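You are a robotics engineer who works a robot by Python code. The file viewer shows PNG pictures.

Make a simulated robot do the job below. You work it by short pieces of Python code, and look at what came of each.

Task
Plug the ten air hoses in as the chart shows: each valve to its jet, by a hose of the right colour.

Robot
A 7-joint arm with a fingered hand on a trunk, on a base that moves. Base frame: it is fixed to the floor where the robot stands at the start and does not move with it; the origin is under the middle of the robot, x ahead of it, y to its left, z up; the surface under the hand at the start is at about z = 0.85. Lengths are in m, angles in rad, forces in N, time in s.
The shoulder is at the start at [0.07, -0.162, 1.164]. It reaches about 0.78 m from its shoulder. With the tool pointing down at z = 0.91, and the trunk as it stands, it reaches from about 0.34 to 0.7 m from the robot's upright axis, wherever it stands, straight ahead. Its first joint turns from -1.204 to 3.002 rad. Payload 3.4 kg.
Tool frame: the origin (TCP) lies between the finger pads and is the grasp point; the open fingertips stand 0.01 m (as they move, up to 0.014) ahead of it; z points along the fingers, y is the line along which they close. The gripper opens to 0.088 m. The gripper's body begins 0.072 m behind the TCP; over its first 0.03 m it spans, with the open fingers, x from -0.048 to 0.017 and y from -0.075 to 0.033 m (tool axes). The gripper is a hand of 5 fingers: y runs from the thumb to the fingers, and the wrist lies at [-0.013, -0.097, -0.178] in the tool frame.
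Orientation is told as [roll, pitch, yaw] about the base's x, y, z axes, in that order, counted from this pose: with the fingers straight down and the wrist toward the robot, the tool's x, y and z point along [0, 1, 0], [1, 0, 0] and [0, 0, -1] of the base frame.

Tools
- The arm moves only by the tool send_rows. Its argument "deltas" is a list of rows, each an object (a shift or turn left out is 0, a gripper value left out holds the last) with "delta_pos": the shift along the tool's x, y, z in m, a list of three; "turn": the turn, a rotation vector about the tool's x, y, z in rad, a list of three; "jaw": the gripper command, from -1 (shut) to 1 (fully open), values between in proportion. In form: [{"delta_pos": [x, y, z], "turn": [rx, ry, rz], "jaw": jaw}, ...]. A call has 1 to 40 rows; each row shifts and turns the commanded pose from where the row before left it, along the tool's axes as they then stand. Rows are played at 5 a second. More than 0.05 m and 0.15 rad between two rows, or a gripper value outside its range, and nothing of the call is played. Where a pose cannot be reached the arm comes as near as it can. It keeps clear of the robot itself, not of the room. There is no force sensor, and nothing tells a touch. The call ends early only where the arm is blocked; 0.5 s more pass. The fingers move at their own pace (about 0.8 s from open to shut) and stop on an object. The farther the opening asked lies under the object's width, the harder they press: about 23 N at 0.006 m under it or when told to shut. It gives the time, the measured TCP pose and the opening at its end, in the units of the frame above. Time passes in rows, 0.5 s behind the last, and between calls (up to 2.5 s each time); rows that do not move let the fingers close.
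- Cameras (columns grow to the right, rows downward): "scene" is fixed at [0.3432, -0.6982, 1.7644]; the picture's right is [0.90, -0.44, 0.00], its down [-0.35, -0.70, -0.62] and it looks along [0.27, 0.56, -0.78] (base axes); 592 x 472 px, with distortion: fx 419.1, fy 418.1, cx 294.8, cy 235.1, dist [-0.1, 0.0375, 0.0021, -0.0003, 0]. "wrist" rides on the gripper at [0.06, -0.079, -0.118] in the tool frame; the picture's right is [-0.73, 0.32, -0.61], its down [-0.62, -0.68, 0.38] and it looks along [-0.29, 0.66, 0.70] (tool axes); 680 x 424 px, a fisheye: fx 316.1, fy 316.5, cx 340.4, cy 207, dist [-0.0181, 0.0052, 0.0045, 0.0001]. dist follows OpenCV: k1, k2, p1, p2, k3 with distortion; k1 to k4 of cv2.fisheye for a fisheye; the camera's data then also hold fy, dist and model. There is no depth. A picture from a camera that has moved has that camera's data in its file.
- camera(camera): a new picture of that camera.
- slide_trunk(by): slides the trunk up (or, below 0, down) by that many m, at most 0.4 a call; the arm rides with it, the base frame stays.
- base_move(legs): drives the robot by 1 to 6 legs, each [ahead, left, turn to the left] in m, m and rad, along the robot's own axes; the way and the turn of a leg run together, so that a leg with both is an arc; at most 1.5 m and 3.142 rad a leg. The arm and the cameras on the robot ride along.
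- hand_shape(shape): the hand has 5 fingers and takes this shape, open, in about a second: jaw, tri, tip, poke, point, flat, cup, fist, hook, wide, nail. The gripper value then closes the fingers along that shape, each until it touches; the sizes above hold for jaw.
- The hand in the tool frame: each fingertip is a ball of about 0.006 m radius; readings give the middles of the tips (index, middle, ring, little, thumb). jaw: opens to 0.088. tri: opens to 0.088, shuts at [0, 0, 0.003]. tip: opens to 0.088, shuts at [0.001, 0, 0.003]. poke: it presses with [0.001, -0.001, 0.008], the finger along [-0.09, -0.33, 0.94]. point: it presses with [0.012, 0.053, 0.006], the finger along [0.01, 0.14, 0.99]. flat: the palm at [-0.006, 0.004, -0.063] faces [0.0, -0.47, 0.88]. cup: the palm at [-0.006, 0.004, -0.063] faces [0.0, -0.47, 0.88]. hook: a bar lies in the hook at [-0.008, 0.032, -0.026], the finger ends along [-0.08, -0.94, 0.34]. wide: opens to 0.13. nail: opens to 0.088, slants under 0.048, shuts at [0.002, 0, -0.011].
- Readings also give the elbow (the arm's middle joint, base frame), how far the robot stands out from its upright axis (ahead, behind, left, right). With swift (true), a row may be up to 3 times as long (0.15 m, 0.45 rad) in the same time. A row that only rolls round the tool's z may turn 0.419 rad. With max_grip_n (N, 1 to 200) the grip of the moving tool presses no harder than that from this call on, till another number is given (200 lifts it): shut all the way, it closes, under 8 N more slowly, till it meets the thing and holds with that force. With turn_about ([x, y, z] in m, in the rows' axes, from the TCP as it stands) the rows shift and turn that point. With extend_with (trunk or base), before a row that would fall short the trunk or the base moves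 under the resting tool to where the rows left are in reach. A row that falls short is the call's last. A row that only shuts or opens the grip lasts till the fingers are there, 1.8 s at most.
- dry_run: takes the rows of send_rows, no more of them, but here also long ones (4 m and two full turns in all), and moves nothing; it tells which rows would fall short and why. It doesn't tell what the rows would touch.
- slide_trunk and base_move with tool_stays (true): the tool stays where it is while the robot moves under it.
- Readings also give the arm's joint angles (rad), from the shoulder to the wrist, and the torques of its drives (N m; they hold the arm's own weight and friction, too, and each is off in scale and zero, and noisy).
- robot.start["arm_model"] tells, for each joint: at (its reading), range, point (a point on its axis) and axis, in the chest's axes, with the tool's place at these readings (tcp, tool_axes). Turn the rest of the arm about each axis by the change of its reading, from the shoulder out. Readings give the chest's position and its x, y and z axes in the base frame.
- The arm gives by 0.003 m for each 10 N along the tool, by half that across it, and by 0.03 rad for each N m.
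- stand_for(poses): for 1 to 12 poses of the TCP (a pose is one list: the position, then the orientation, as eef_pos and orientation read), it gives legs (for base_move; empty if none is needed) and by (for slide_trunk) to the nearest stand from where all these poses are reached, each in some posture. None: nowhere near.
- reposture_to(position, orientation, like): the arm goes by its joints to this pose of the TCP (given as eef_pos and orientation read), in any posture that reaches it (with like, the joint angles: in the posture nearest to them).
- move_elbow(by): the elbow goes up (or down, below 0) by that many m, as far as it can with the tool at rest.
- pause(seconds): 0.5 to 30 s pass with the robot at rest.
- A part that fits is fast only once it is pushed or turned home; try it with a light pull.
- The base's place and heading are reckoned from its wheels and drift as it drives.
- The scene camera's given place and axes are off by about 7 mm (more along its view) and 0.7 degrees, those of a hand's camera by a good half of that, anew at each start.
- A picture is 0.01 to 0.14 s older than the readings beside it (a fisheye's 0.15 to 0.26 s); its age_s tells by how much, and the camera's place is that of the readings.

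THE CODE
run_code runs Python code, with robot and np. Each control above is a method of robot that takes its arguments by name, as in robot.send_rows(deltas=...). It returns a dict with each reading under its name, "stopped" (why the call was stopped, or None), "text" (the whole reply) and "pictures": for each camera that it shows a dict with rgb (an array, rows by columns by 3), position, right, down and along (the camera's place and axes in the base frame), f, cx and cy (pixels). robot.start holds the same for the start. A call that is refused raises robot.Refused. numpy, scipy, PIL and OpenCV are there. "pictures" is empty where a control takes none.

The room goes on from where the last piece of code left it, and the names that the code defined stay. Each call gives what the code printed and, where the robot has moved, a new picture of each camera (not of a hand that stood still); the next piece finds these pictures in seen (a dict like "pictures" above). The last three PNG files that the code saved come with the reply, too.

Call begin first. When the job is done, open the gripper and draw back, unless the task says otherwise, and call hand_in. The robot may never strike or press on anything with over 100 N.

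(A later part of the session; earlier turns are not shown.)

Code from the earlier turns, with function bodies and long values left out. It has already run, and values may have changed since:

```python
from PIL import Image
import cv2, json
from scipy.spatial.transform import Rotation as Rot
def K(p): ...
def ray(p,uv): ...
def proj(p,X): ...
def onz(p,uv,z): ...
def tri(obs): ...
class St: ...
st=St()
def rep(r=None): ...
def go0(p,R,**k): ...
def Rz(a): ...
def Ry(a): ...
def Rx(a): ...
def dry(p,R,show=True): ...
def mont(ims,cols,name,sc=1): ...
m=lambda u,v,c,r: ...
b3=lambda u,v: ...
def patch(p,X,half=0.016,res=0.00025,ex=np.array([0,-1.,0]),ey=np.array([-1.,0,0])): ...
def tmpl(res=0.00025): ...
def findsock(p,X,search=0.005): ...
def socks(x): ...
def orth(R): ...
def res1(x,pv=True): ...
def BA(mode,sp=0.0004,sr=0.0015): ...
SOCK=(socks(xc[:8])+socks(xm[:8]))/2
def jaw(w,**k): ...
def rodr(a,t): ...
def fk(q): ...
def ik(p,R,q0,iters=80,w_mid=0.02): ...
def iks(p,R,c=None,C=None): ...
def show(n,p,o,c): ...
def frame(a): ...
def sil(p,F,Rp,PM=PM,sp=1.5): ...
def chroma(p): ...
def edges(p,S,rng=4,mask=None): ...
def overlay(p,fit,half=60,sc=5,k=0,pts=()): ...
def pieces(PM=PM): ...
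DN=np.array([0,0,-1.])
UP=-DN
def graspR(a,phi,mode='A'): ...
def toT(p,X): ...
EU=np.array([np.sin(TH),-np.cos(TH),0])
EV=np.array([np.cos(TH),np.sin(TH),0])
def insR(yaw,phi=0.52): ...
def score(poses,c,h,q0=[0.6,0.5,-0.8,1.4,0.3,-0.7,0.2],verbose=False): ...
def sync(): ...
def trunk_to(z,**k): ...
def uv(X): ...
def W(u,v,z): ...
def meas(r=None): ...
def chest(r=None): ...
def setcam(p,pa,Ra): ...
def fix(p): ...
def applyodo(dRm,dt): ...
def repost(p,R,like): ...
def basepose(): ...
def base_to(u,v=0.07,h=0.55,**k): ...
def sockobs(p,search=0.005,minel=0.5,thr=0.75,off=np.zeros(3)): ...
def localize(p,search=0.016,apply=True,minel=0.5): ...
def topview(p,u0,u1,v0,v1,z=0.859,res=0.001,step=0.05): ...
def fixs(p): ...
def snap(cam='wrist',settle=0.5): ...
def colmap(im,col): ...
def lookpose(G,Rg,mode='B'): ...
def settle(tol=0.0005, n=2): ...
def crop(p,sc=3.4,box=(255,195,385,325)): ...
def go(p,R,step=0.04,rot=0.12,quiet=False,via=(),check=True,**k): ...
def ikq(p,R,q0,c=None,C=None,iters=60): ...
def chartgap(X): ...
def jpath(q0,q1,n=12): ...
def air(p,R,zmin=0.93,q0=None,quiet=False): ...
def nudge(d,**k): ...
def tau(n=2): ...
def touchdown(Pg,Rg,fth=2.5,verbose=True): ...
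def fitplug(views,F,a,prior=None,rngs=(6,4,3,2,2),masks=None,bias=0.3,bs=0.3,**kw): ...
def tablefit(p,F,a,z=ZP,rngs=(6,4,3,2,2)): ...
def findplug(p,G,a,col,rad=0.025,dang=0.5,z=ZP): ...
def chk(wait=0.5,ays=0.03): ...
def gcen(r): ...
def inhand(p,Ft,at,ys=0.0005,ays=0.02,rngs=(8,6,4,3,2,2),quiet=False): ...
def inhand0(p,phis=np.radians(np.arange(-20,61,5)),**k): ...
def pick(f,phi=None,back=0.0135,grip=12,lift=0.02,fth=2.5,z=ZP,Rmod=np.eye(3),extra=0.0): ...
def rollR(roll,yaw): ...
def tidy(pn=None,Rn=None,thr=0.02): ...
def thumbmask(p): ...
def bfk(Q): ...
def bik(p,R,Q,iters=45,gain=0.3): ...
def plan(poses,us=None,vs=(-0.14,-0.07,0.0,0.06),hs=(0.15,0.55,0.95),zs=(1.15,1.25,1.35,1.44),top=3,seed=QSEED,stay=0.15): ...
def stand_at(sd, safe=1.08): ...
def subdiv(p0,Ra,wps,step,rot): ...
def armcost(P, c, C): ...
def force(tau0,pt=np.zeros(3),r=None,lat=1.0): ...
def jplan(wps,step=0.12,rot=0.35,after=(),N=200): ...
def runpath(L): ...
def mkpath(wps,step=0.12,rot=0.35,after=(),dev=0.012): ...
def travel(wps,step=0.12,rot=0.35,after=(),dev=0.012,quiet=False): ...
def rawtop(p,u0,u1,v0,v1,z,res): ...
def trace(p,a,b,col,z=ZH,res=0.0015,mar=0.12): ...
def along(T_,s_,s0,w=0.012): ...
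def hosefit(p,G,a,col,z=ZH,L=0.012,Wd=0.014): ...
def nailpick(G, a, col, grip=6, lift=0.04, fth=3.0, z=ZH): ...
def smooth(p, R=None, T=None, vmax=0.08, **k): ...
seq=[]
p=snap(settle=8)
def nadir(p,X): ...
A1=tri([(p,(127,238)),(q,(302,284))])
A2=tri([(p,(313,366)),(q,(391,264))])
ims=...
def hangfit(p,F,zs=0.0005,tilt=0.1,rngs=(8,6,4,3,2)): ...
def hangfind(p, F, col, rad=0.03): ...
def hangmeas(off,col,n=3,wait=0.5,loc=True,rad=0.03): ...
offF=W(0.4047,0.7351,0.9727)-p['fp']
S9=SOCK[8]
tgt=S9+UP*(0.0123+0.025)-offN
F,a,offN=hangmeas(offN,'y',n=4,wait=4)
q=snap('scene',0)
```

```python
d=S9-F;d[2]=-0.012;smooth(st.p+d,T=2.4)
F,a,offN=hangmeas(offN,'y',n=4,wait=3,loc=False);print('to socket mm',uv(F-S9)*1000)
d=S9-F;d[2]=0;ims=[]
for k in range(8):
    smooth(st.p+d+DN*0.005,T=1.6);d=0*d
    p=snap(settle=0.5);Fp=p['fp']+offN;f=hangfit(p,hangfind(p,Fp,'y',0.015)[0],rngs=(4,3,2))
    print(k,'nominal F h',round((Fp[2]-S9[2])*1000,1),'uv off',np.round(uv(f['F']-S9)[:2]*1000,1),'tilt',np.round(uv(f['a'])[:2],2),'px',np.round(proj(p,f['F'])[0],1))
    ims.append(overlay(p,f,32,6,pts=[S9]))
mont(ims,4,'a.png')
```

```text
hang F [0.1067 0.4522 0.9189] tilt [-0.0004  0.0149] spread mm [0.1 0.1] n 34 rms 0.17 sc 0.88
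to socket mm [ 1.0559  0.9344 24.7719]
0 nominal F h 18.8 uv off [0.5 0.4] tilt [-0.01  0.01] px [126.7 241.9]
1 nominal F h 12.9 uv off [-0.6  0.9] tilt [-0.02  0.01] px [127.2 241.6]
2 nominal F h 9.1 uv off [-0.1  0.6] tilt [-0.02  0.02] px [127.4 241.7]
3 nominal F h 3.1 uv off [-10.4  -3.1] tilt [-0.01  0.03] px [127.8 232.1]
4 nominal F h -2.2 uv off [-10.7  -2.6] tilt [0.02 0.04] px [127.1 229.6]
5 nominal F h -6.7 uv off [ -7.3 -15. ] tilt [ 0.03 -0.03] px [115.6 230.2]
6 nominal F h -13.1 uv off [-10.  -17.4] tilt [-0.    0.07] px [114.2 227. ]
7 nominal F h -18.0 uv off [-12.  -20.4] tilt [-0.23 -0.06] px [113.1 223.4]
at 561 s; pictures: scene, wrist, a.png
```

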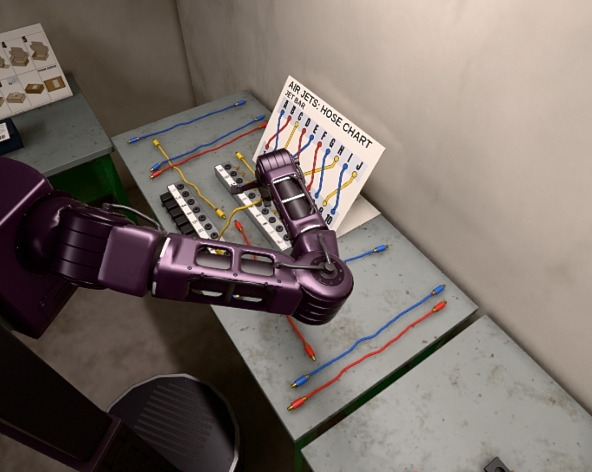

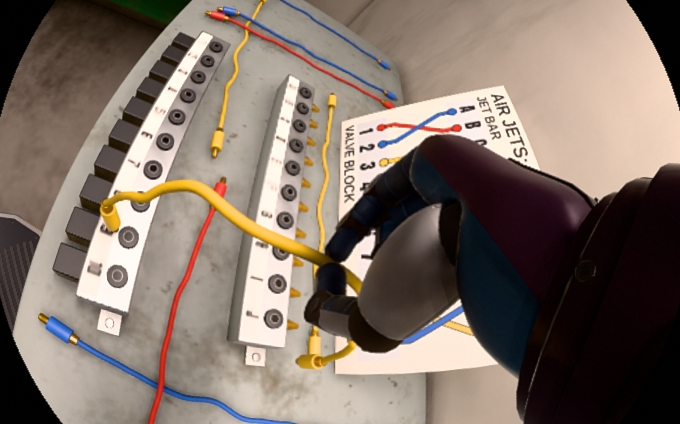

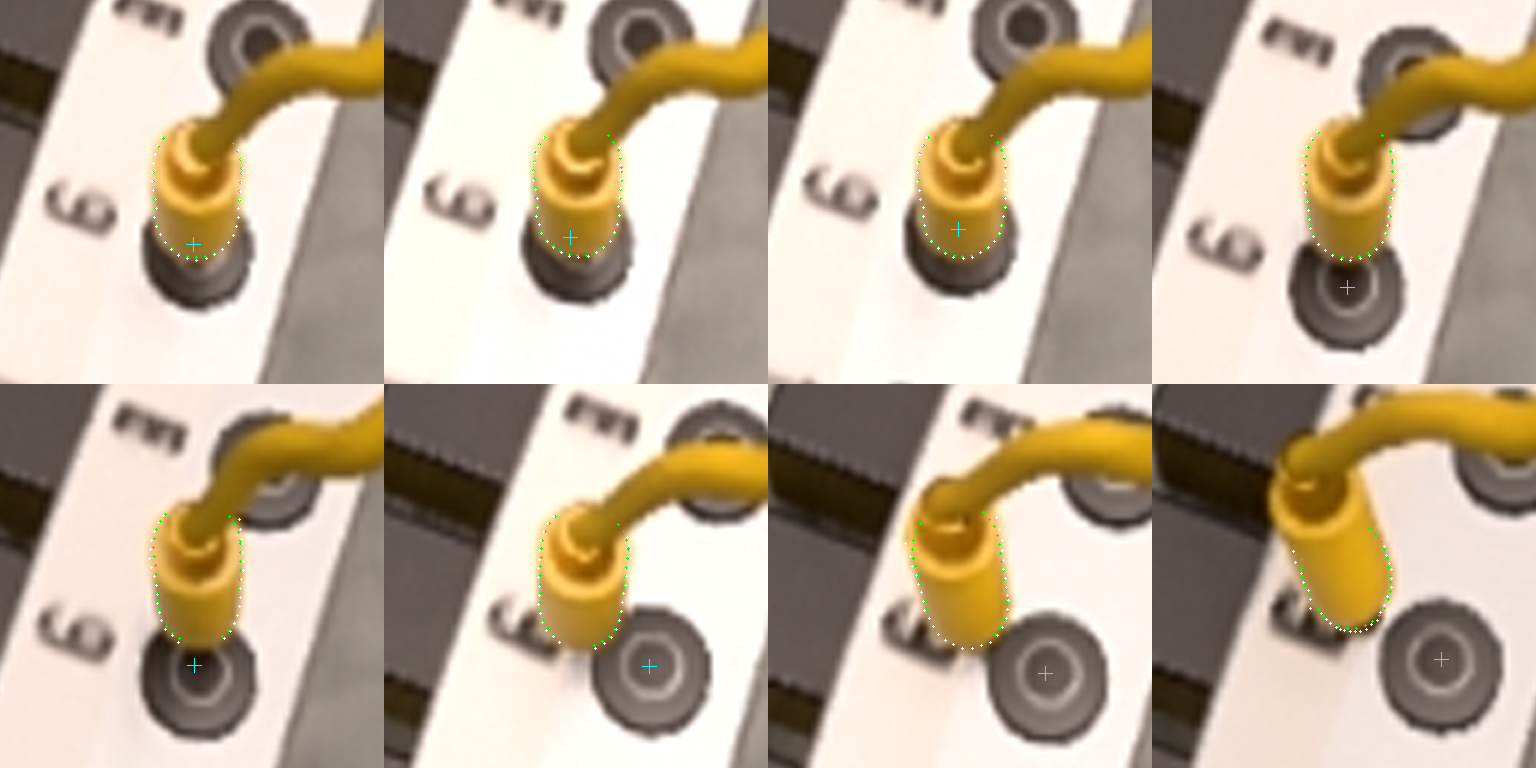

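```python
smooth(st.p+UP*0.05,T=3)
def marg(poses,sd,q=None):
    c=W(sd[0],sd[1],sd[3]);C=Rz(sd[2]);q=np.array(st.r['joint angles'] if q is None else q)
    out=[]
    for p_,R_ in poses:
        Q,e,mg,P=bik((C.T@(p_-c))[None],(C.T@R_)[None],q[None]);q=Q[0];X=c+P[0]@C.T;out.append((np.round(q,1).tolist(),round(mg[0],2),round(e[0],3),np.round(uv(X[3]),2).tolist()))
    return out
for sd in ([0.1,0.05,0.79,1.33],[0.0,0.05,0.79,1.33],[-0.1,0.05,0.79,1.33],[0,0.05,0.79,1.44],[-0.1,0.05,0.79,1.44],[-0.1,0.05,0.3,1.44]): print(sd,marg([(st.p,st.R)],sd))
```

```text
[0.1, 0.05, 0.79, 1.33] [([0.6, 1.8, -0.9, 2.1, 1.8, -0.6, -0.3], np.float64(0.4), np.float64(0.0), [0.44, 0.38, 1.38])]
[0.0, 0.05, 0.79, 1.33] [([1.2, 2.0, -1.5, 2.0, 2.1, -0.8, -0.8], np.float64(0.53), np.float64(0.0), [0.37, 0.31, 1.37])]
[-0.1, 0.05, 0.79, 1.33] [([1.4, 2.1, -1.6, 1.7, 2.2, -1.0, -1.1], np.float64(0.37), np.float64(0.0), [0.29, 0.28, 1.34])]
[0, 0.05, 0.79, 1.44] [([1.1, 1.8, -1.7, 1.9, 2.2, -0.4, -1.0], np.float64(0.65), np.float64(0.0), [0.36, 0.35, 1.46])]
[-0.1, 0.05, 0.79, 1.44] [([1.6, 2.0, -2.1, 1.6, 2.2, -0.8, -1.3], np.float64(0.47), np.float64(0.0), [0.28, 0.3, 1.42])]
[-0.1, 0.05, 0.3, 1.44] [([0.7, 1.2, -0.9, 1.5, 1.8, -1.0, -1.0], np.float64(0.42), np.float64(0.0), [0.31, 0.28, 1.35])]
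at 565 s; pictures: scene, wrist
```

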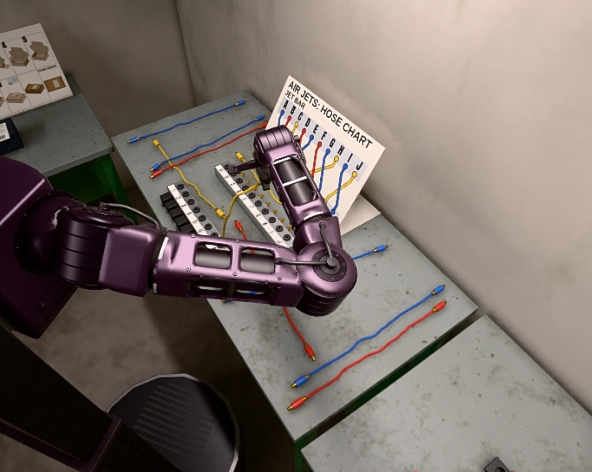

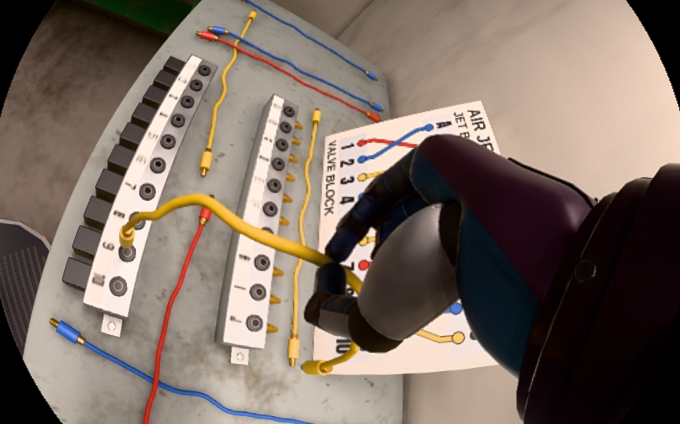

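```python
F,a,offN=hangmeas(offN,'y',n=3,wait=3);print('to socket mm',uv(F-S9)*1000)
d=S9-EU*0.002+UP*0.016-F;smooth(st.p+d,T=3)
F,a,offN=hangmeas(offN,'y',n=3,wait=4);print('to socket mm',uv(F-S9)*1000)
d=S9-EU*0.002-F;d[2]=0;ims=[]
for k in range(12):
    smooth(st.p+d+DN*0.0015,T=1.6);d=0*d
    p=snap(settle=0.5);Fp=p['fp']+offN;f=hangfit(p,hangfind(p,Fp,'y',0.015)[0],rngs=(4,3,2));ob=sockobs(p,0.003);sh=np.median([o[3]-SOCK[o[0]] for o in ob if o[0]<10],0)
    print(k,'nominal F h',round((Fp[2]-S9[2])*1000,1),'uv off',np.round(uv(f['F']-S9-sh)[:2]*1000,1),'tilt',np.round(uv(f['a'])[:2],2),'px',np.round(proj(p,f['F'])[0],1))
    ims.append(overlay(p,f,24,6,pts=[S9+sh]))
    if np.linalg.norm((f['F']-S9-sh)[:2])>0.012: break
mont(ims,6,'a.png')
```

```text
localize n 16 shift mm [-0.3193 -0.807 ] rot 0.0011 rms mm 0.18
hang F [0.1043 0.4508 0.9265] tilt [ 0.012  -0.0015] spread mm [0.1 0.1] n 34 rms 0.16 sc 0.84
to socket mm [-1.3429 -0.4177 32.3745]
localize n 18 shift mm [0.5455 0.5609] rot 0.0002 rms mm 0.2
hang F [0.1043 0.4502 0.9102] tilt [ 0.0062 -0.0007] spread mm [0.1 0.3] n 34 rms 0.09 sc 0.85
to socket mm [-1.3179 -1.0198 16.0883]
0 nominal F h 16.0 uv off [-1.9  0.9] tilt [0.02 0.  ] px [126.8 241. ]
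1 nominal F h 14.2 uv off [-1.4  1. ] tilt [ 0.01 -0.  ] px [127.2 240.8]
2 nominal F h 11.8 uv off [-1.7  0.4] tilt [ 0.01 -0.  ] px [126.9 240.7]
3 nominal F h 10.0 uv off [-2.1  0.5] tilt [ 0.01 -0.  ] px [126.9 240.7]
4 nominal F h 8.1 uv off [-2.6  1.1] tilt [ 0.01 -0.  ] px [127.2 240.9]
5 nominal F h 7.1 uv off [-2.4  0.8] tilt [ 0.01 -0.  ] px [127.  240.6]
6 nominal F h 5.5 uv off [-2.4  0.9] tilt [0.01 0.  ] px [127.1 240.7]
7 nominal F h 3.7 uv off [-1.6  1.7] tilt [0.01 0.09] px [126.9 241.8]
8 nominal F h 1.2 uv off [-2.9 -4.1] tilt [0.01 0.05] px [122.6 240.1]
9 nominal F h 0.3 uv off [-2.9 -4.4] tilt [0.01 0.08] px [121.8 238.7]
10 nominal F h -1.7 uv off [ -5.6 -11.3] tilt [0.06 0.01] px [116.9 233.5]
at 608 s; pictures: scene, wrist, a.png
```

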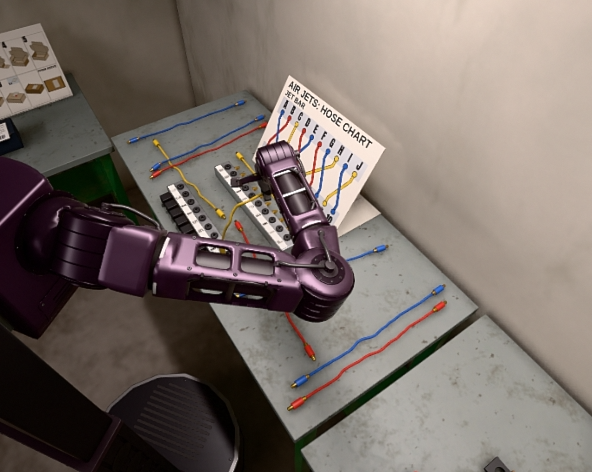

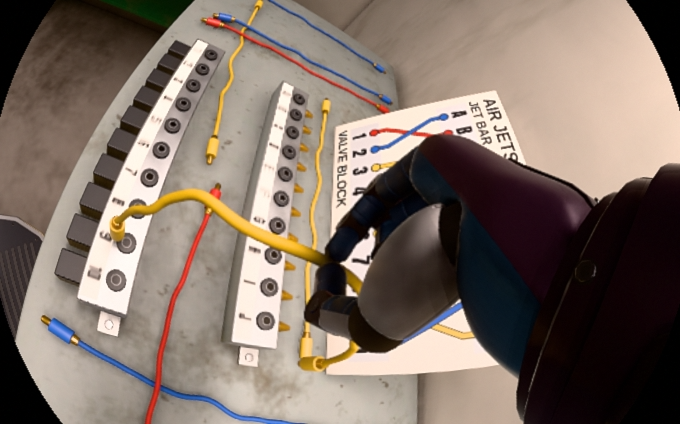

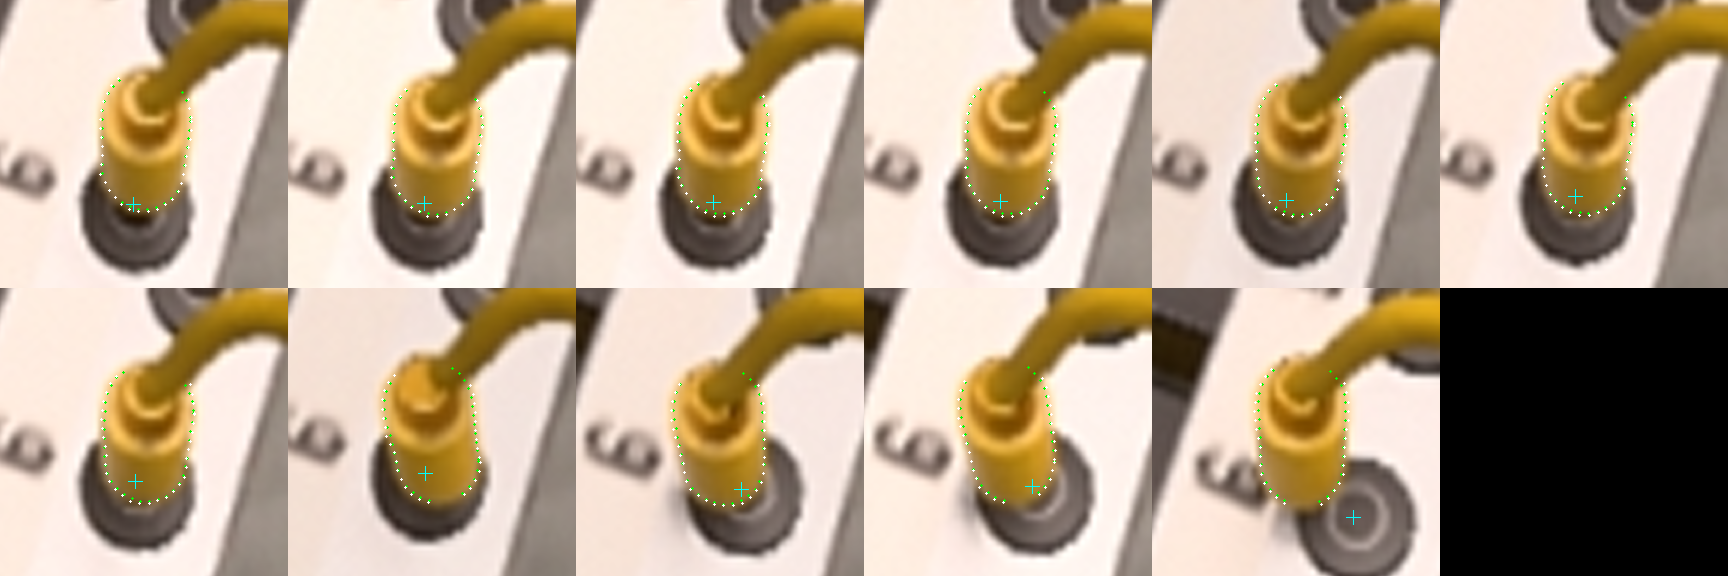

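```python
smooth(st.p+UP*0.08,T=2.4)
base_to(0.45,0.04,0.787)
smooth(W(0.375,0.62,1.10),rollR(0,1.5));st.r=robot.pause(seconds=3)
smooth(W(0.375,0.61,1.0));seq=[snap()]
smooth(W(0.375,0.58,0.90));seq.append(snap())
smooth(W(0.375,0.55,0.865));seq.append(snap())
mont(seq,3,'a.png',0.9)
```

```text
base u,v,h [0.443 0.046 0.79 ] stop None
at 630 s; pictures: scene, wrist, a.png
```

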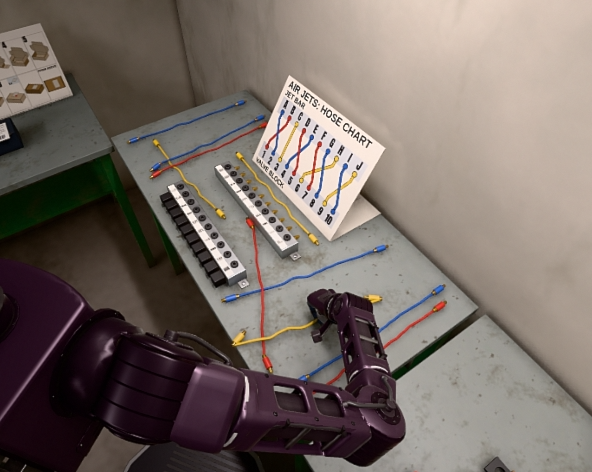

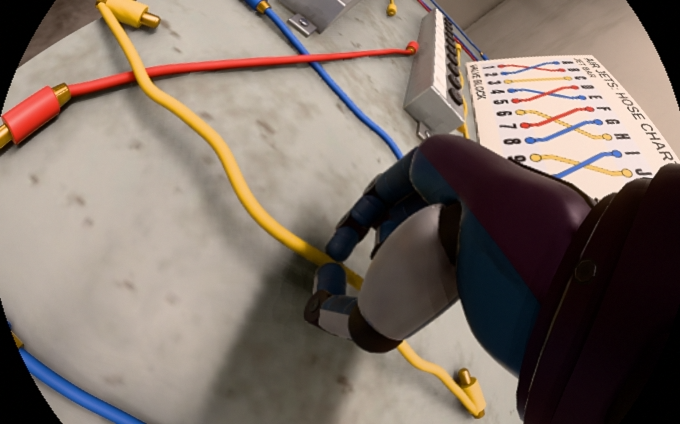

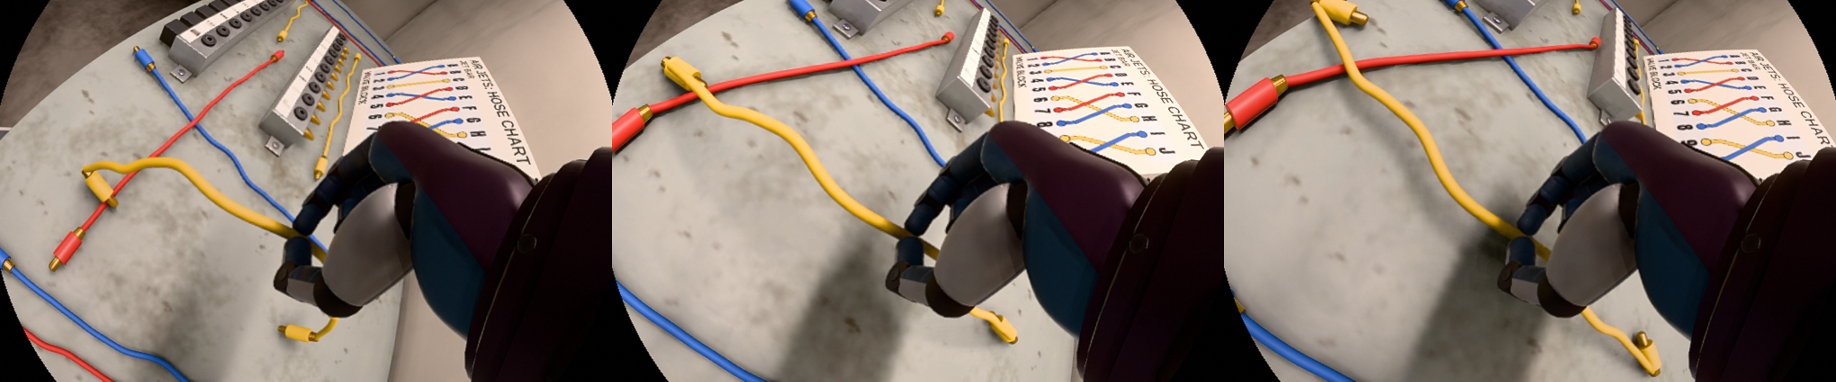

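```python
smooth(W(0.365,0.48,0.875));st.r=robot.pause(seconds=1)
smooth(W(0.365,0.515,0.856));st.r=robot.pause(seconds=1);jaw(0.02);st.r=robot.pause(seconds=1)
go(st.p+UP*0.08,st.R,step=0.015,quiet=True)
go(W(0.40,0.42,0.98),rollR(0,1.3));p=snap()
```

```text
t 641.7 uvz [0.4005 0.4194 0.9795] err [-0.6 -0.6 -0.5] w 0.0209 q [ 0.    1.26 -0.63  2.36  0.64 -0.78  0.43]
at 642 s; pictures: scene, wrist
```

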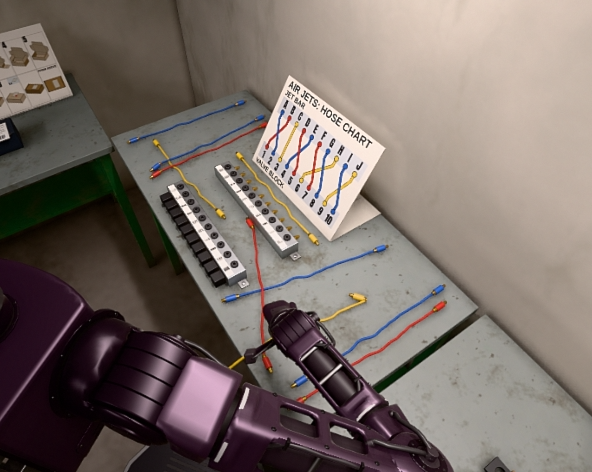

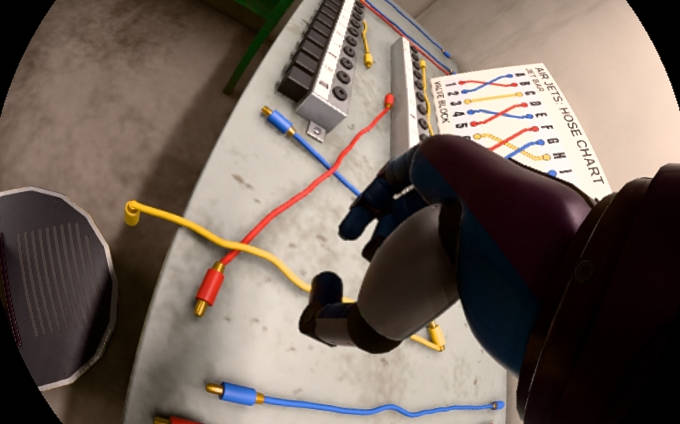

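```python
def bsim(Q,poses_seq,c,Ct,nsub=10,gain=0.0):
    # follow straight rows with least joint motion; returns min margin, final Q
    t,Rt,_,_=bfk(Q);mm=np.full(len(Q),9.);em=np.zeros(len(Q));m6=np.full(len(Q),9.)
    for pl,Rl in poses_seq:
        rv=Rot.from_matrix(Rt.transpose(0,2,1)@Rl).as_rotvec()
        for k in range(1,nsub+1):
            Q,e,mg,P=bik(t+(pl-t)*k/nsub,Rt@Rot.from_rotvec(rv*k/nsub).as_matrix(),Q,3,0.0);mm=np.minimum(mm,mg);em=np.maximum(em,e);m6=np.minimum(m6,abs(Q[:,5]))
        t,Rt=pl,Rl
    return Q,mm,em,m6
PHI=0.785
def scan(p,R,us,vs,hs,zs,top=6):
    Cn=np.array([(u,v,h,z) for u in us for v in vs for h in hs for z in zs]);c=Cn[:,:1]*EU+Cn[:,1:2]*EV+Cn[:,3:4]*UP;C=Rot.from_euler('z',Cn[:,2:3]).as_matrix();Ct=C.transpose(0,2,1)
    Q,e,mg,P=bik((Ct@(p-c)[...,None])[...,0],Ct@R,np.tile([0.3,0.5,-0.3,1.5,-0.5,-0.8,0.2],(len(Cn),1)));E=c+(C@P[:,3,:,None])[...,0]
    sc=np.where(e<0.002,np.minimum(mg,-Q[:,5]+0.1),-1)
    for i in np.argsort(-sc)[:top]: print(Cn[i],round(sc[i],2),np.round(Q[i],1),np.round(uv(E[i]),2))
for nm,p_,R_ in (('V0',W(0,0.451,0.91),insR(0,PHI)),('J0',W(0,0.611,0.91),insR(0,PHI)),('V45',W(0,0.451,0.91),insR(0.785,PHI)),('J30',W(0,0.611,0.91),insR(0.5,PHI)),('G90',W(0,0.31,0.83),insR(1.57,PHI)),('G60',W(0,0.31,0.83),insR(1.05,PHI))):
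    print(nm);scan(p_,R_,(-0.12,0,0.1) ,(-0.25,-0.18,-0.11,-0.04,0.03,0.07),(0.15,0.55,0.95,1.35),(1.05,1.15,1.25,1.35,1.44),4)
```

```text
V0
[ 0.   -0.25  1.35  1.05] 0.5 [ 1.3  0.3  1.3  1.6 -1.5 -0.9 -0.8] [-0.23  0.13  0.98]
[ 0.   -0.25  1.35  1.15] 0.5 [ 1.   0.3  1.4  1.5 -1.3 -0.9 -0.6] [-0.2   0.11  0.99]
[ 0.   -0.18  1.35  1.05] 0.49 [ 1.3  0.1  1.4  1.9 -1.4 -0.9 -1. ] [-0.27  0.15  0.98]
[-0.12 -0.18  1.35  1.44] 0.49 [-0.1  0.4  0.7  0.9 -0.7 -0.9  0.6] [-0.06  0.13  1.17]
J0
[ 0.   -0.04  1.35  1.05] 0.52 [ 1.3  0.1  1.4  1.8 -1.4 -0.9 -1. ] [-0.26  0.3   0.98]
[-0.12 -0.04  1.35  1.44] 0.51 [-0.1  0.5  0.6  0.8 -0.6 -0.9  0.7] [-0.07  0.3   1.18]
[-0.12 -0.04  0.95  1.44] 0.51 [ 0.3  0.4  0.3  0.7 -0.8 -0.9  0.7] [-0.06  0.3   1.18]
[ 0.   -0.04  1.35  1.15] 0.51 [ 1.   0.1  1.4  1.8 -1.2 -0.9 -0.8] [-0.23  0.28  0.99]
V45
[-0.12  0.03  0.15  1.44] 0.76 [-0.1  0.4 -0.7  1.6 -0.7 -0.7  0.2] [0.13 0.11 1.14]
[-0.12 -0.04  0.55  1.44] 0.75 [-0.2  0.5 -0.4  1.5 -0.7 -0.7  0.4] [0.14 0.12 1.16]
[ 0.   -0.18  0.95  1.44] 0.75 [ 0.1  0.5 -0.2  1.1 -0.5 -0.6  0.4] [0.13 0.12 1.17]
[-0.12  0.07  0.15  1.44] 0.74 [-0.2  0.4 -0.7  1.7 -0.8 -0.7  0.2] [0.14 0.11 1.15]
J30
[-0.12 -0.04  0.95  1.44] 0.75 [-0.   0.6 -0.   1.  -0.5 -0.7  0.5] [0.04 0.26 1.18]
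[-0.12 -0.11  0.55  1.35] 0.73 [ 0.6  0.4 -0.4  0.8 -0.3 -0.7  0.1] [0.02 0.23 1.13]
[-0.12 -0.11  1.35  1.35] 0.69 [-0.5  0.7  0.6  1.1 -0.1 -0.7  0.2] [0.02 0.24 1.14]
[-0.12 -0.04  0.55  1.44] 0.69 [ 0.4  0.3 -0.4  0.7 -0.7 -0.6  0.5] [0.02 0.26 1.18]
G90
[ 0.   -0.25  0.15  1.15] 0.75 [ 0.8  0.6 -1.1  1.7  0.7 -0.7 -0.7] [0.3  0.03 0.97]
[0.1  0.03 0.95 1.44] 0.75 [-0.3  0.4 -0.8  1.4 -1.4 -0.6  0.9] [0.28 0.2  1.15]
[0.1  0.07 0.55 1.35] 0.73 [-0.3  0.4 -1.   1.8 -1.  -0.7  0.2] [0.34 0.17 1.06]
[0.1  0.03 0.55 1.35] 0.71 [-0.2  0.4 -0.9  1.8 -0.9 -0.6  0.1] [0.34 0.15 1.06]
G60
[ 0.   -0.18  0.55  1.35] 0.76 [-0.   0.4 -0.6  1.5 -0.6 -0.7  0.2] [0.22 0.01 1.06]
[ 0.   -0.11  0.95  1.44] 0.75 [-0.4  0.4 -0.4  1.3 -1.2 -0.7  1. ] [0.18 0.07 1.16]
[-0.12 -0.25  0.15  1.25] 0.75 [ 0.4  0.5 -0.8  1.6  0.1 -0.6 -0.3] [ 0.18 -0.05  1.01]
[ 0.1  -0.18  1.35  1.44] 0.74 [-0.3  0.4 -0.1  1.2 -1.  -0.7  1. ] [0.19 0.07 1.16]
at 642 s; pictures: none, as the robot has not moved
```

```python
Fh=onz(p,[(131,219)],0.822)[0];print(uv(Fh))
st.r=robot.hand_shape(shape='jaw');jaw(0.04)
PHI=0.68
def gpose(F,yaw,phi=None,tc=-0.001,rc=-0.0035):
    phi=PHI if phi is None else phi
    R=insR(yaw,phi);s_=np.array([np.cos(phi),0,np.sin(phi)]);r_=np.array([-np.sin(phi),0,np.cos(phi)])
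    return F+UP*0.013-R@(s_*tc+r_*rc),R
Pg,Rg=gpose(Fh,1.57)
stand,qs=plan([(Pg-EV*0.06+UP*0.05,Rg),(Pg,Rg),(Pg+UP*0.2,Rg)],vs=(-0.28,-0.22,-0.16,-0.1),hs=(0.35,0.55,0.8),zs=(1.15,1.22,1.3),top=4,seed=np.array([0.3,0.5,-0.5,1.5,-0.3,-0.7,0.0]))
```

```text
[0.3639 0.3117 0.822 ]
stand [ 0.5639 -0.28    0.8     1.3   ] m 0.49 [[0.3, 0.6, -0.7, 1.6, -0.2, -0.7, -0.2], [0.7, 0.8, -0.9, 1.8, 0.3, -0.9, -0.2]]
stand [ 0.4639 -0.28    0.35    1.22  ] m 0.51 [[0.6, 0.5, -1.0, 1.8, 0.2, -0.8, -0.5], [1.1, 0.6, -1.2, 1.8, 0.6, -0.9, -0.4]]
stand [ 0.3639 -0.28    0.35    1.22  ] m 0.51 [[0.5, 0.8, -0.9, 1.9, 0.3, -0.6, -0.5], [1.0, 0.9, -1.1, 1.9, 0.8, -0.8, -0.6]]
stand [ 0.4639 -0.22    0.35    1.3   ] m 0.48 [[0.3, 0.5, -1.0, 1.8, -0.1, -0.6, -0.4], [0.8, 0.6, -1.1, 2.0, 0.3, -0.9, -0.3]]
at 645 s; pictures: scene, wrist
```

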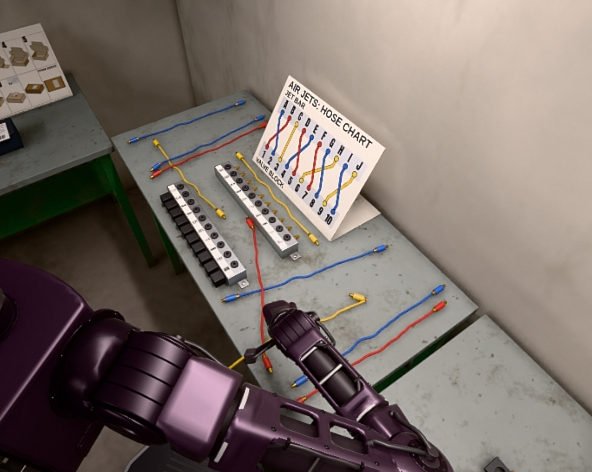

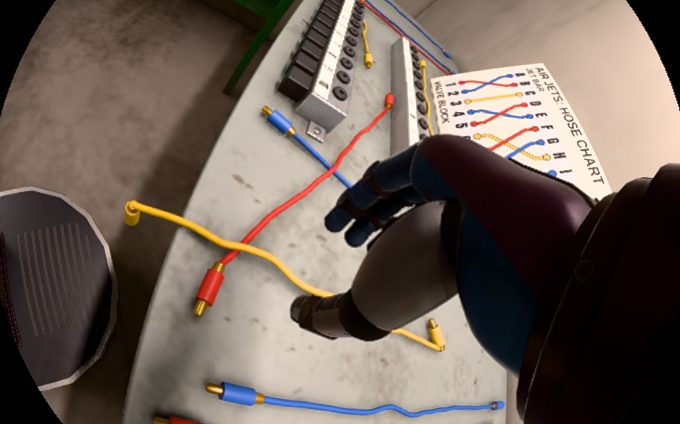

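```python
go(W(0.45,0.45,1.08),st.R,quiet=True)
Rb_=rollR(0.9,1.9)
base_to(0.40,0.0,0.787)
travel([(W(0.55,0.42,1.15),Rb_)],step=0.2,rot=0.6,dev=0.04);p=snap();print(uv(p['along']),uv(p['position']))
Image.fromarray(topview(p,-0.9,1.1,-1.1,0.4,z=0,res=0.002,step=0.2)).save('a.png')
```

```text
base u,v,h [ 0.403 -0.003  0.783] stop None
Traceback (most recent call last):
  File "code76", line 5, in <module>
    travel([(W(0.55,0.42,1.15),Rb_)],step=0.2,rot=0.6,dev=0.04);p=snap();print(uv(p['along']),uv(p['position']))
    ~~~~~~^^^^^^^^^^^^^^^^^^^^^^^^^^^^^^^^^^^^^^^^^^^^^^^^^^^^^
  File "code61", line 35, in travel
    L=mkpath(wps,step,rot,after,dev);runpath(L)
  File "code61", line 15, in mkpath
    S,path,cst=jplan(wps,step,rot,after);c,C=chest()
               ~~~~~^^^^^^^^^^^^^^^^^^^^
  File "code57", line 14, in jplan
    if not ok.any(): raise RuntimeError('no IK at waypoint %d/%d %s'%(k,n,uv(p)))
                     ^^^^^^^^^^^^^^^^^^^^^^^^^^^^^^^^^^^^^^^^^^^^^^^^^^^^^^^^^^^^
RuntimeError: no IK at waypoint 1/2 [0.55 0.42 1.15]
at 648 s; pictures: scene, wrist
```

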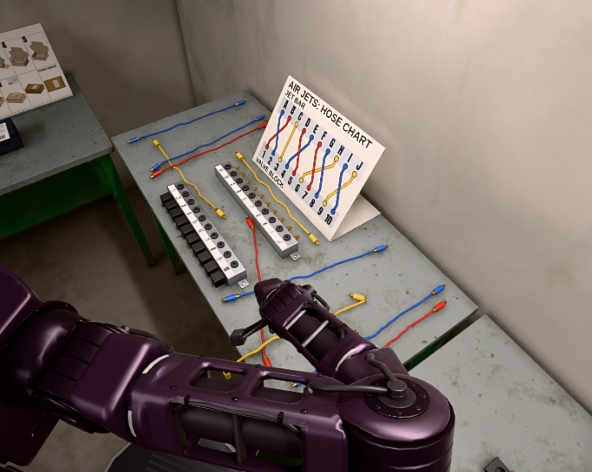

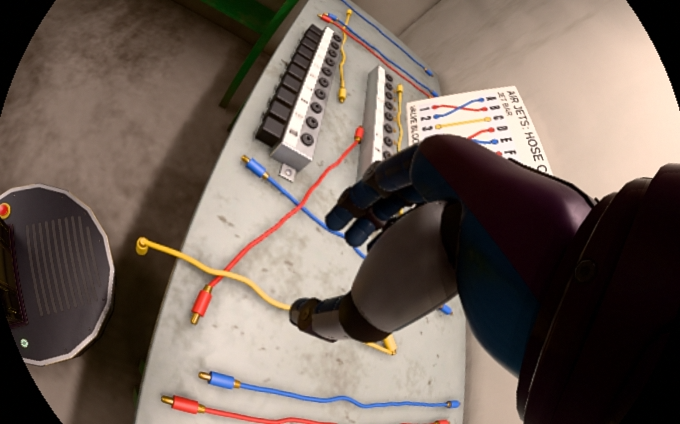

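```python
base_to(0.40,0.0,2.3);p=snap();print(uv(p['along']),uv(p['position']))
Image.fromarray(topview(p,-0.9,1.1,-1.1,0.4,z=0,res=0.002,step=0.2)).save('a.png')
```

```text
base u,v,h [0.404 0.001 2.323] stop None
[-0.4757 -0.5403 -0.6941] [0.0698 0.0733 1.195 ]
at 652 s; pictures: scene, wrist, a.png
```

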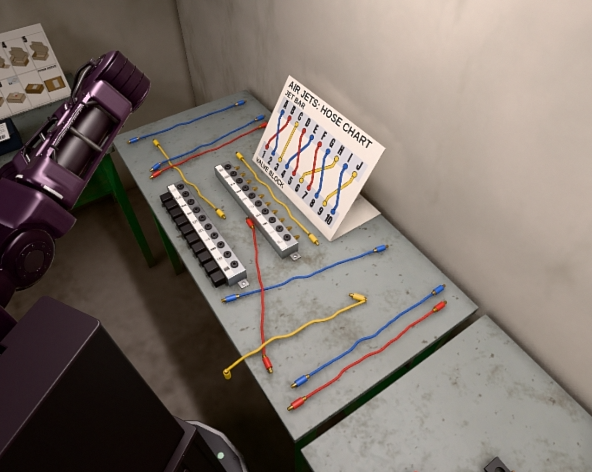

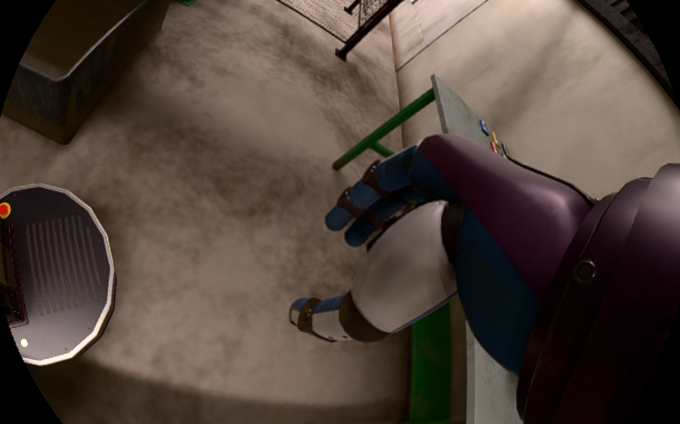

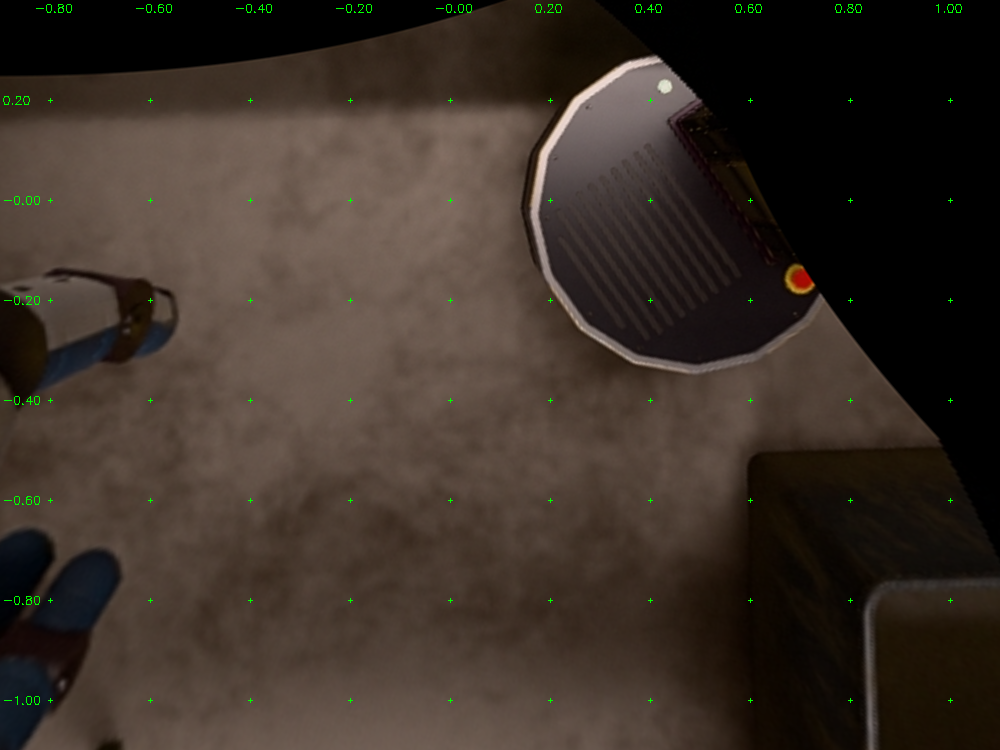

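```python
_base_to=base_to
def okstand(u,v): return u>=-0.325 and v<=0.075 and v>=-0.45 and np.hypot(max(0,0.59-u),max(0,v+0.49))>=0.32
def base_to(u,v=0.07,h=0.55,**k):
    assert okstand(u,v),'stand not allowed'
    _base_to(u,v,h,**k)
base_to(0.40,0.0,0.8)
base_to(0.33,-0.24,0.35)
trunk_to(1.25)
print(uv(st.p))
travel([(W(0.36,0.36,1.02),insR(1.2,PHI))],step=0.2,rot=0.5,dev=0.03);p=snap();localize(p,search=0.025,minel=0.35)
Fh=W(0.364,0.312,0.822);Pg,Rg=gpose(Fh,1.57)
travel([(Pg-EV*0.07+UP*0.07,Rg)],after=[(Pg,Rg)],dev=0.02)
def look2(F,col,Pg,Rg,rad=0.04):
    vs=[];ob=[]
    for k,d in enumerate((-EV*0.05+UP*0.04+Rg[:,1]*0.03,-EV*0.05+UP*0.015-Rg[:,1]*0.045)):
        go(Pg+d,Rg,step=0.02,quiet=True);p=snap()
        X=vfind(p,F,col,rad);f=fitplug([p],X,DN,prior=lambda F_,a:np.array([(F_-X)@ray(p,proj(p,X))[0]/0.01,a[0]/0.03,a[1]/0.03]),rngs=(8,5,3,2),masks=[thumbmask(p)])
        vs.append(p);ob.append((p,proj(p,f['F'])[0]));F=f['F']
    X,e=tri(ob);f=fitplug(vs,X,DN,prior=lambda F_,a:np.array([a[0]/0.03,a[1]/0.03]),rngs=(4,3,2),masks=[thumbmask(v) for v in vs])
    print('hanging plug',uv(f['F']),'tilt',uv(f['a'])[:2],'tri err',np.round(e,1),'n',f['n'],'rms',round(f['rms'],2))
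    mont([overlay(v,f,60,3,k) for k,v in enumerate(vs)],2,'a.png');return f
def vfind(p,F,col,rad=0.03):
    M=colmap(p['rgb'],col)*(1-thumbmask(p));d0=np.linalg.norm(F-p['position']);best=(-1e9,)
    for sc_ in (0.85,1.0,1.18):
        F1=p['position']+(F-p['position'])*sc_;c=proj(p,F1)[0];S,H=sil(p,F1,frame(DN));n=80
        T_=np.zeros((2*n+1,2*n+1),np.uint8);cv2.fillConvexPoly(T_,np.round((H[0]-c+n)*16).astype(np.int32),1,shift=4)
        ring=cv2.dilate(T_,np.ones((11,11),np.uint8))-cv2.dilate(T_,np.ones((3,3),np.uint8));Tm=(T_.astype(np.float32)-ring*0.8*T_.sum()/ring.sum())/T_.sum()
        cc=cv2.filter2D(M.astype(np.float32),-1,Tm,borderType=cv2.BORDER_CONSTANT);r=rad*p['f']/d0
        yy,xx=np.indices(cc.shape);cc[np.hypot(xx-c[0],yy-c[1])>r]=-1e9;i,j=np.unravel_index(cc.argmax(),cc.shape)
        if cc[i,j]>best[0]: best=(cc[i,j],p['position']+ray(p,(j,i))[0]*d0*sc_)
    return best[1]
fh=look2(Fh,'y',Pg,Rg)
```

```text
base u,v,h [ 0.395 -0.002  0.781] stop None
base u,v,h [ 0.326 -0.242  0.338] stop None
[0.5079 0.1264 0.9969]
travel n 2 t 663.4 uvz [0.3605 0.3601 1.0201] w 0.0404 q [ 0.86  0.78 -1.01  1.97  0.33 -1.05 -0.18] trunk 1.2492
localize: only 2
travel n 2 t 666.2 uvz [0.3643 0.2453 0.9039] w 0.0404 q [ 0.54  1.   -1.18  2.09  0.02 -0.56 -0.1 ] trunk 1.2499
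hanging plug [0.3588 0.3102 0.7984] tilt [-0.001   0.0182] tri err [0.6 0.5] n 170 rms 0.18
at 669 s; pictures: scene, wrist, a.png
```

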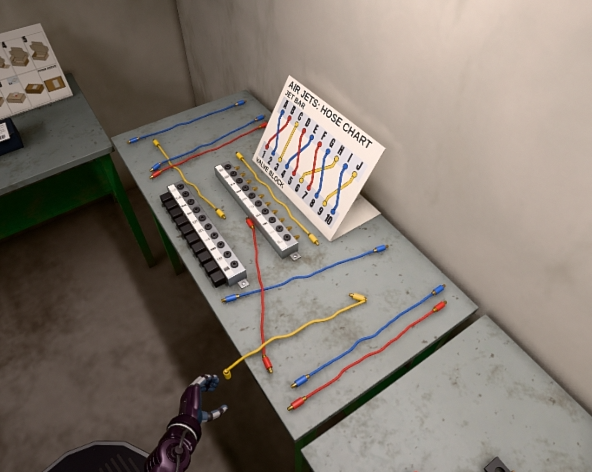

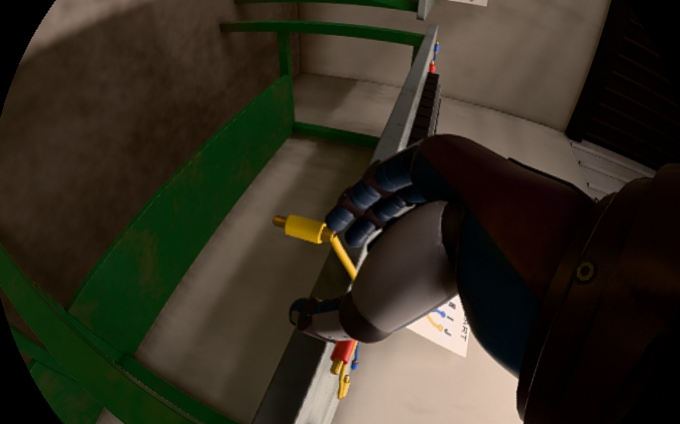

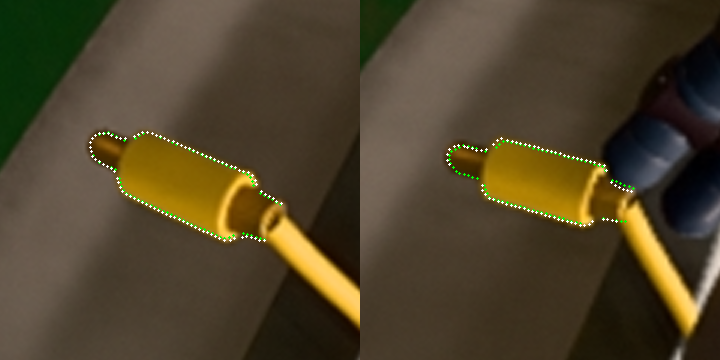

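```python
def gcen(r):
    t=np.array(r['fingertips'])
    return (t[0]+t[4])/2 if r['shape'] in('tip','nail') else ((t[0]+t[1])/2+t[4])/2
def hgrasp(f,yaw,grip=12,**k):
    Pg,Rg=gpose(f['F'],yaw,**k);go(Pg-Rg[:,2]*0.035,Rg,step=0.02,quiet=True)
    e=meas()[0]-st.p;go(Pg-e*0.5,Rg,step=0.012,quiet=True);p=snap()
    f2=fitplug([p],f['F'],DN,prior=lambda F_,a:np.array([(F_-f['F'])@ray(p,proj(p,f['F']))[0]/0.0003,a[0]/0.03,a[1]/0.03]),rngs=(6,4,3,2),masks=[thumbmask(p)])
    d=gpose(f2['F'],yaw,**k)[0]-p['fp'];print('pre-close error mm',np.round(uv(d)*1000,1),f2['n'],round(f2['rms'],2));ims=[overlay(p,f2,65,3)]
    if f2['n']>40 and np.linalg.norm(d)<0.008: nudge(d)
    jaw(0.0,max_grip_n=grip);p=snap(settle=1.0)
    st.h=inhand(p,toT(p,f2['F']),p['fR'].T@DN);st.hp=p;ims.append(overlay(p,st.h,65,3));print(np.array(st.r['fingertips']).round(4).tolist())
    return ims
ims=hgrasp(fh,1.57)
chk(4);ims.append(overlay(st.hp,st.h,65,3));mont(ims,3,'a.png',1.3)
```

```text
pre-close error mm [1.9 1.5 0.3] 87 0.17
inhand tip [22.6 -3.2  5.7] ay -0.007 phi 37.8 back 10.2 off [  8.1  -0.1 -10.4] n 62 rms 0.24 w 0.0
[[0.0006, 0.0047, 0.0035], [-0.009, 0.0, 0.0015], [-0.0238, -0.0012, 0.0008], [-0.0352, -0.001, -0.0093], [-0.0023, -0.0083, 0.0023]]
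inhand tip [22.7 -3.4  5.7] ay -0.013 phi 37.6 back 10.3 off [  8.1  -0.1 -10.5] n 60 rms 0.22 w 0.0
at 680 s; pictures: scene, wrist, a.png
```

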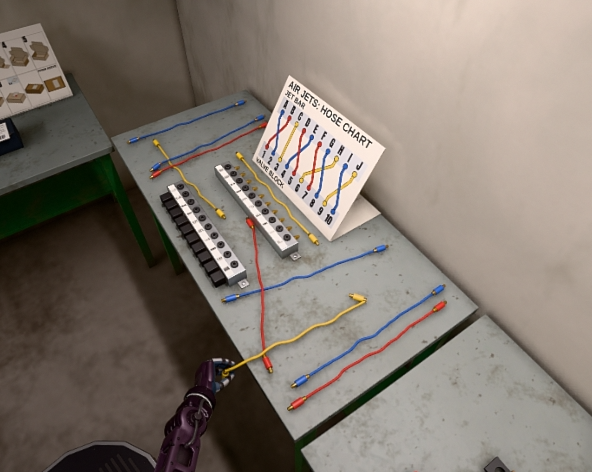

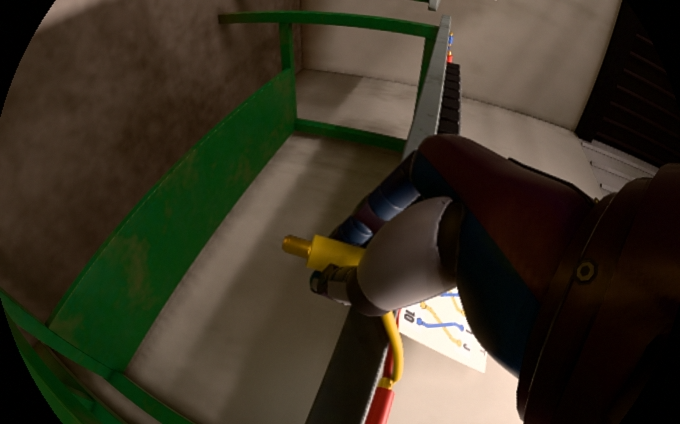

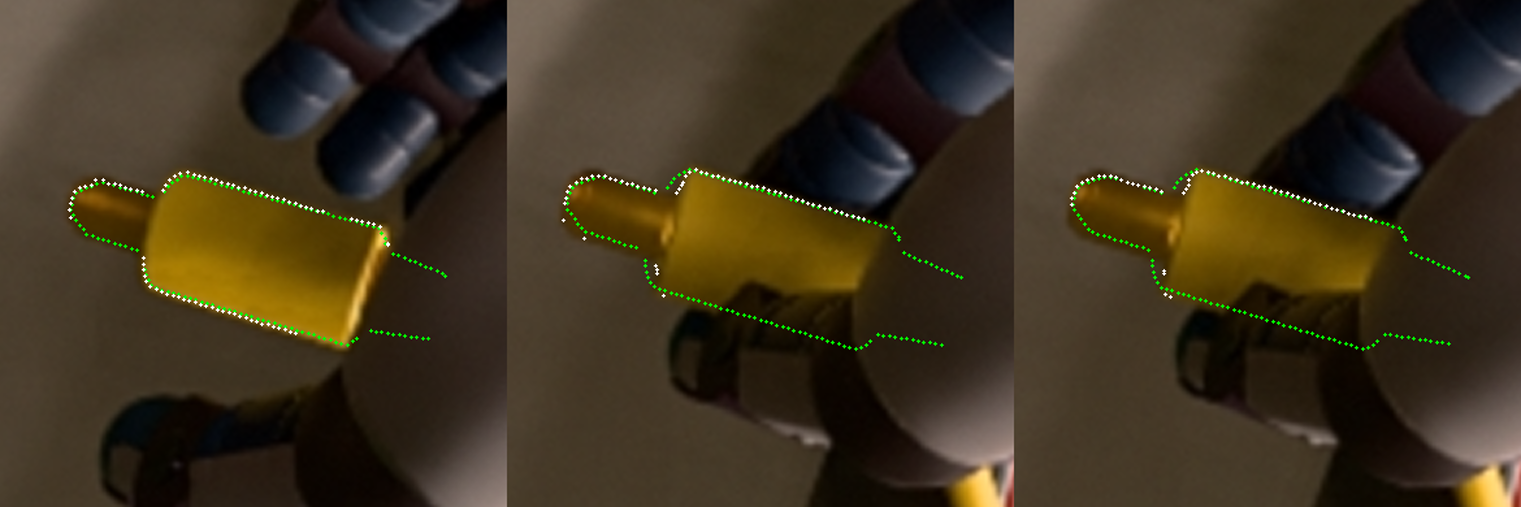

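```python
def bright(im,g=1.8): return (255*(im/255.)**(1/g)).astype(np.uint8)
P_=st.p.copy();R_=st.R.copy();seq=[st.hp];sq=[]
for d,Rn in ((UP*0.04,R_),(UP*0.06,R_@Ry(0.35)),(UP*0.06,R_@Ry(-0.3)),(UP*0.06,Ry(0.0)@R_)):
    smooth(P_+d,Rn);seq.append(snap());print(st.r['grip_width'],np.array(st.r['fingertips'])[[0,1,4]].ravel())
q=snap('scene',0)
mont([bright(crop(p,3)) for p in seq]+[crop(q,390/80,(190,320,270,400))],3,'a.png')
```

```text
0.0 [ 0.0006  0.0047  0.0035 -0.009   0.      0.0015 -0.0023 -0.0083  0.0023]
0.0 [ 0.0006  0.0047  0.0035 -0.009   0.      0.0015 -0.0023 -0.0083  0.0023]
0.0 [ 0.0008  0.0041  0.0036 -0.009   0.      0.0015 -0.0024 -0.0081  0.0023]
0.0 [ 0.0008  0.0041  0.0036 -0.009   0.      0.0015 -0.0024 -0.0081  0.0023]
at 692 s; pictures: scene, wrist, a.png
```

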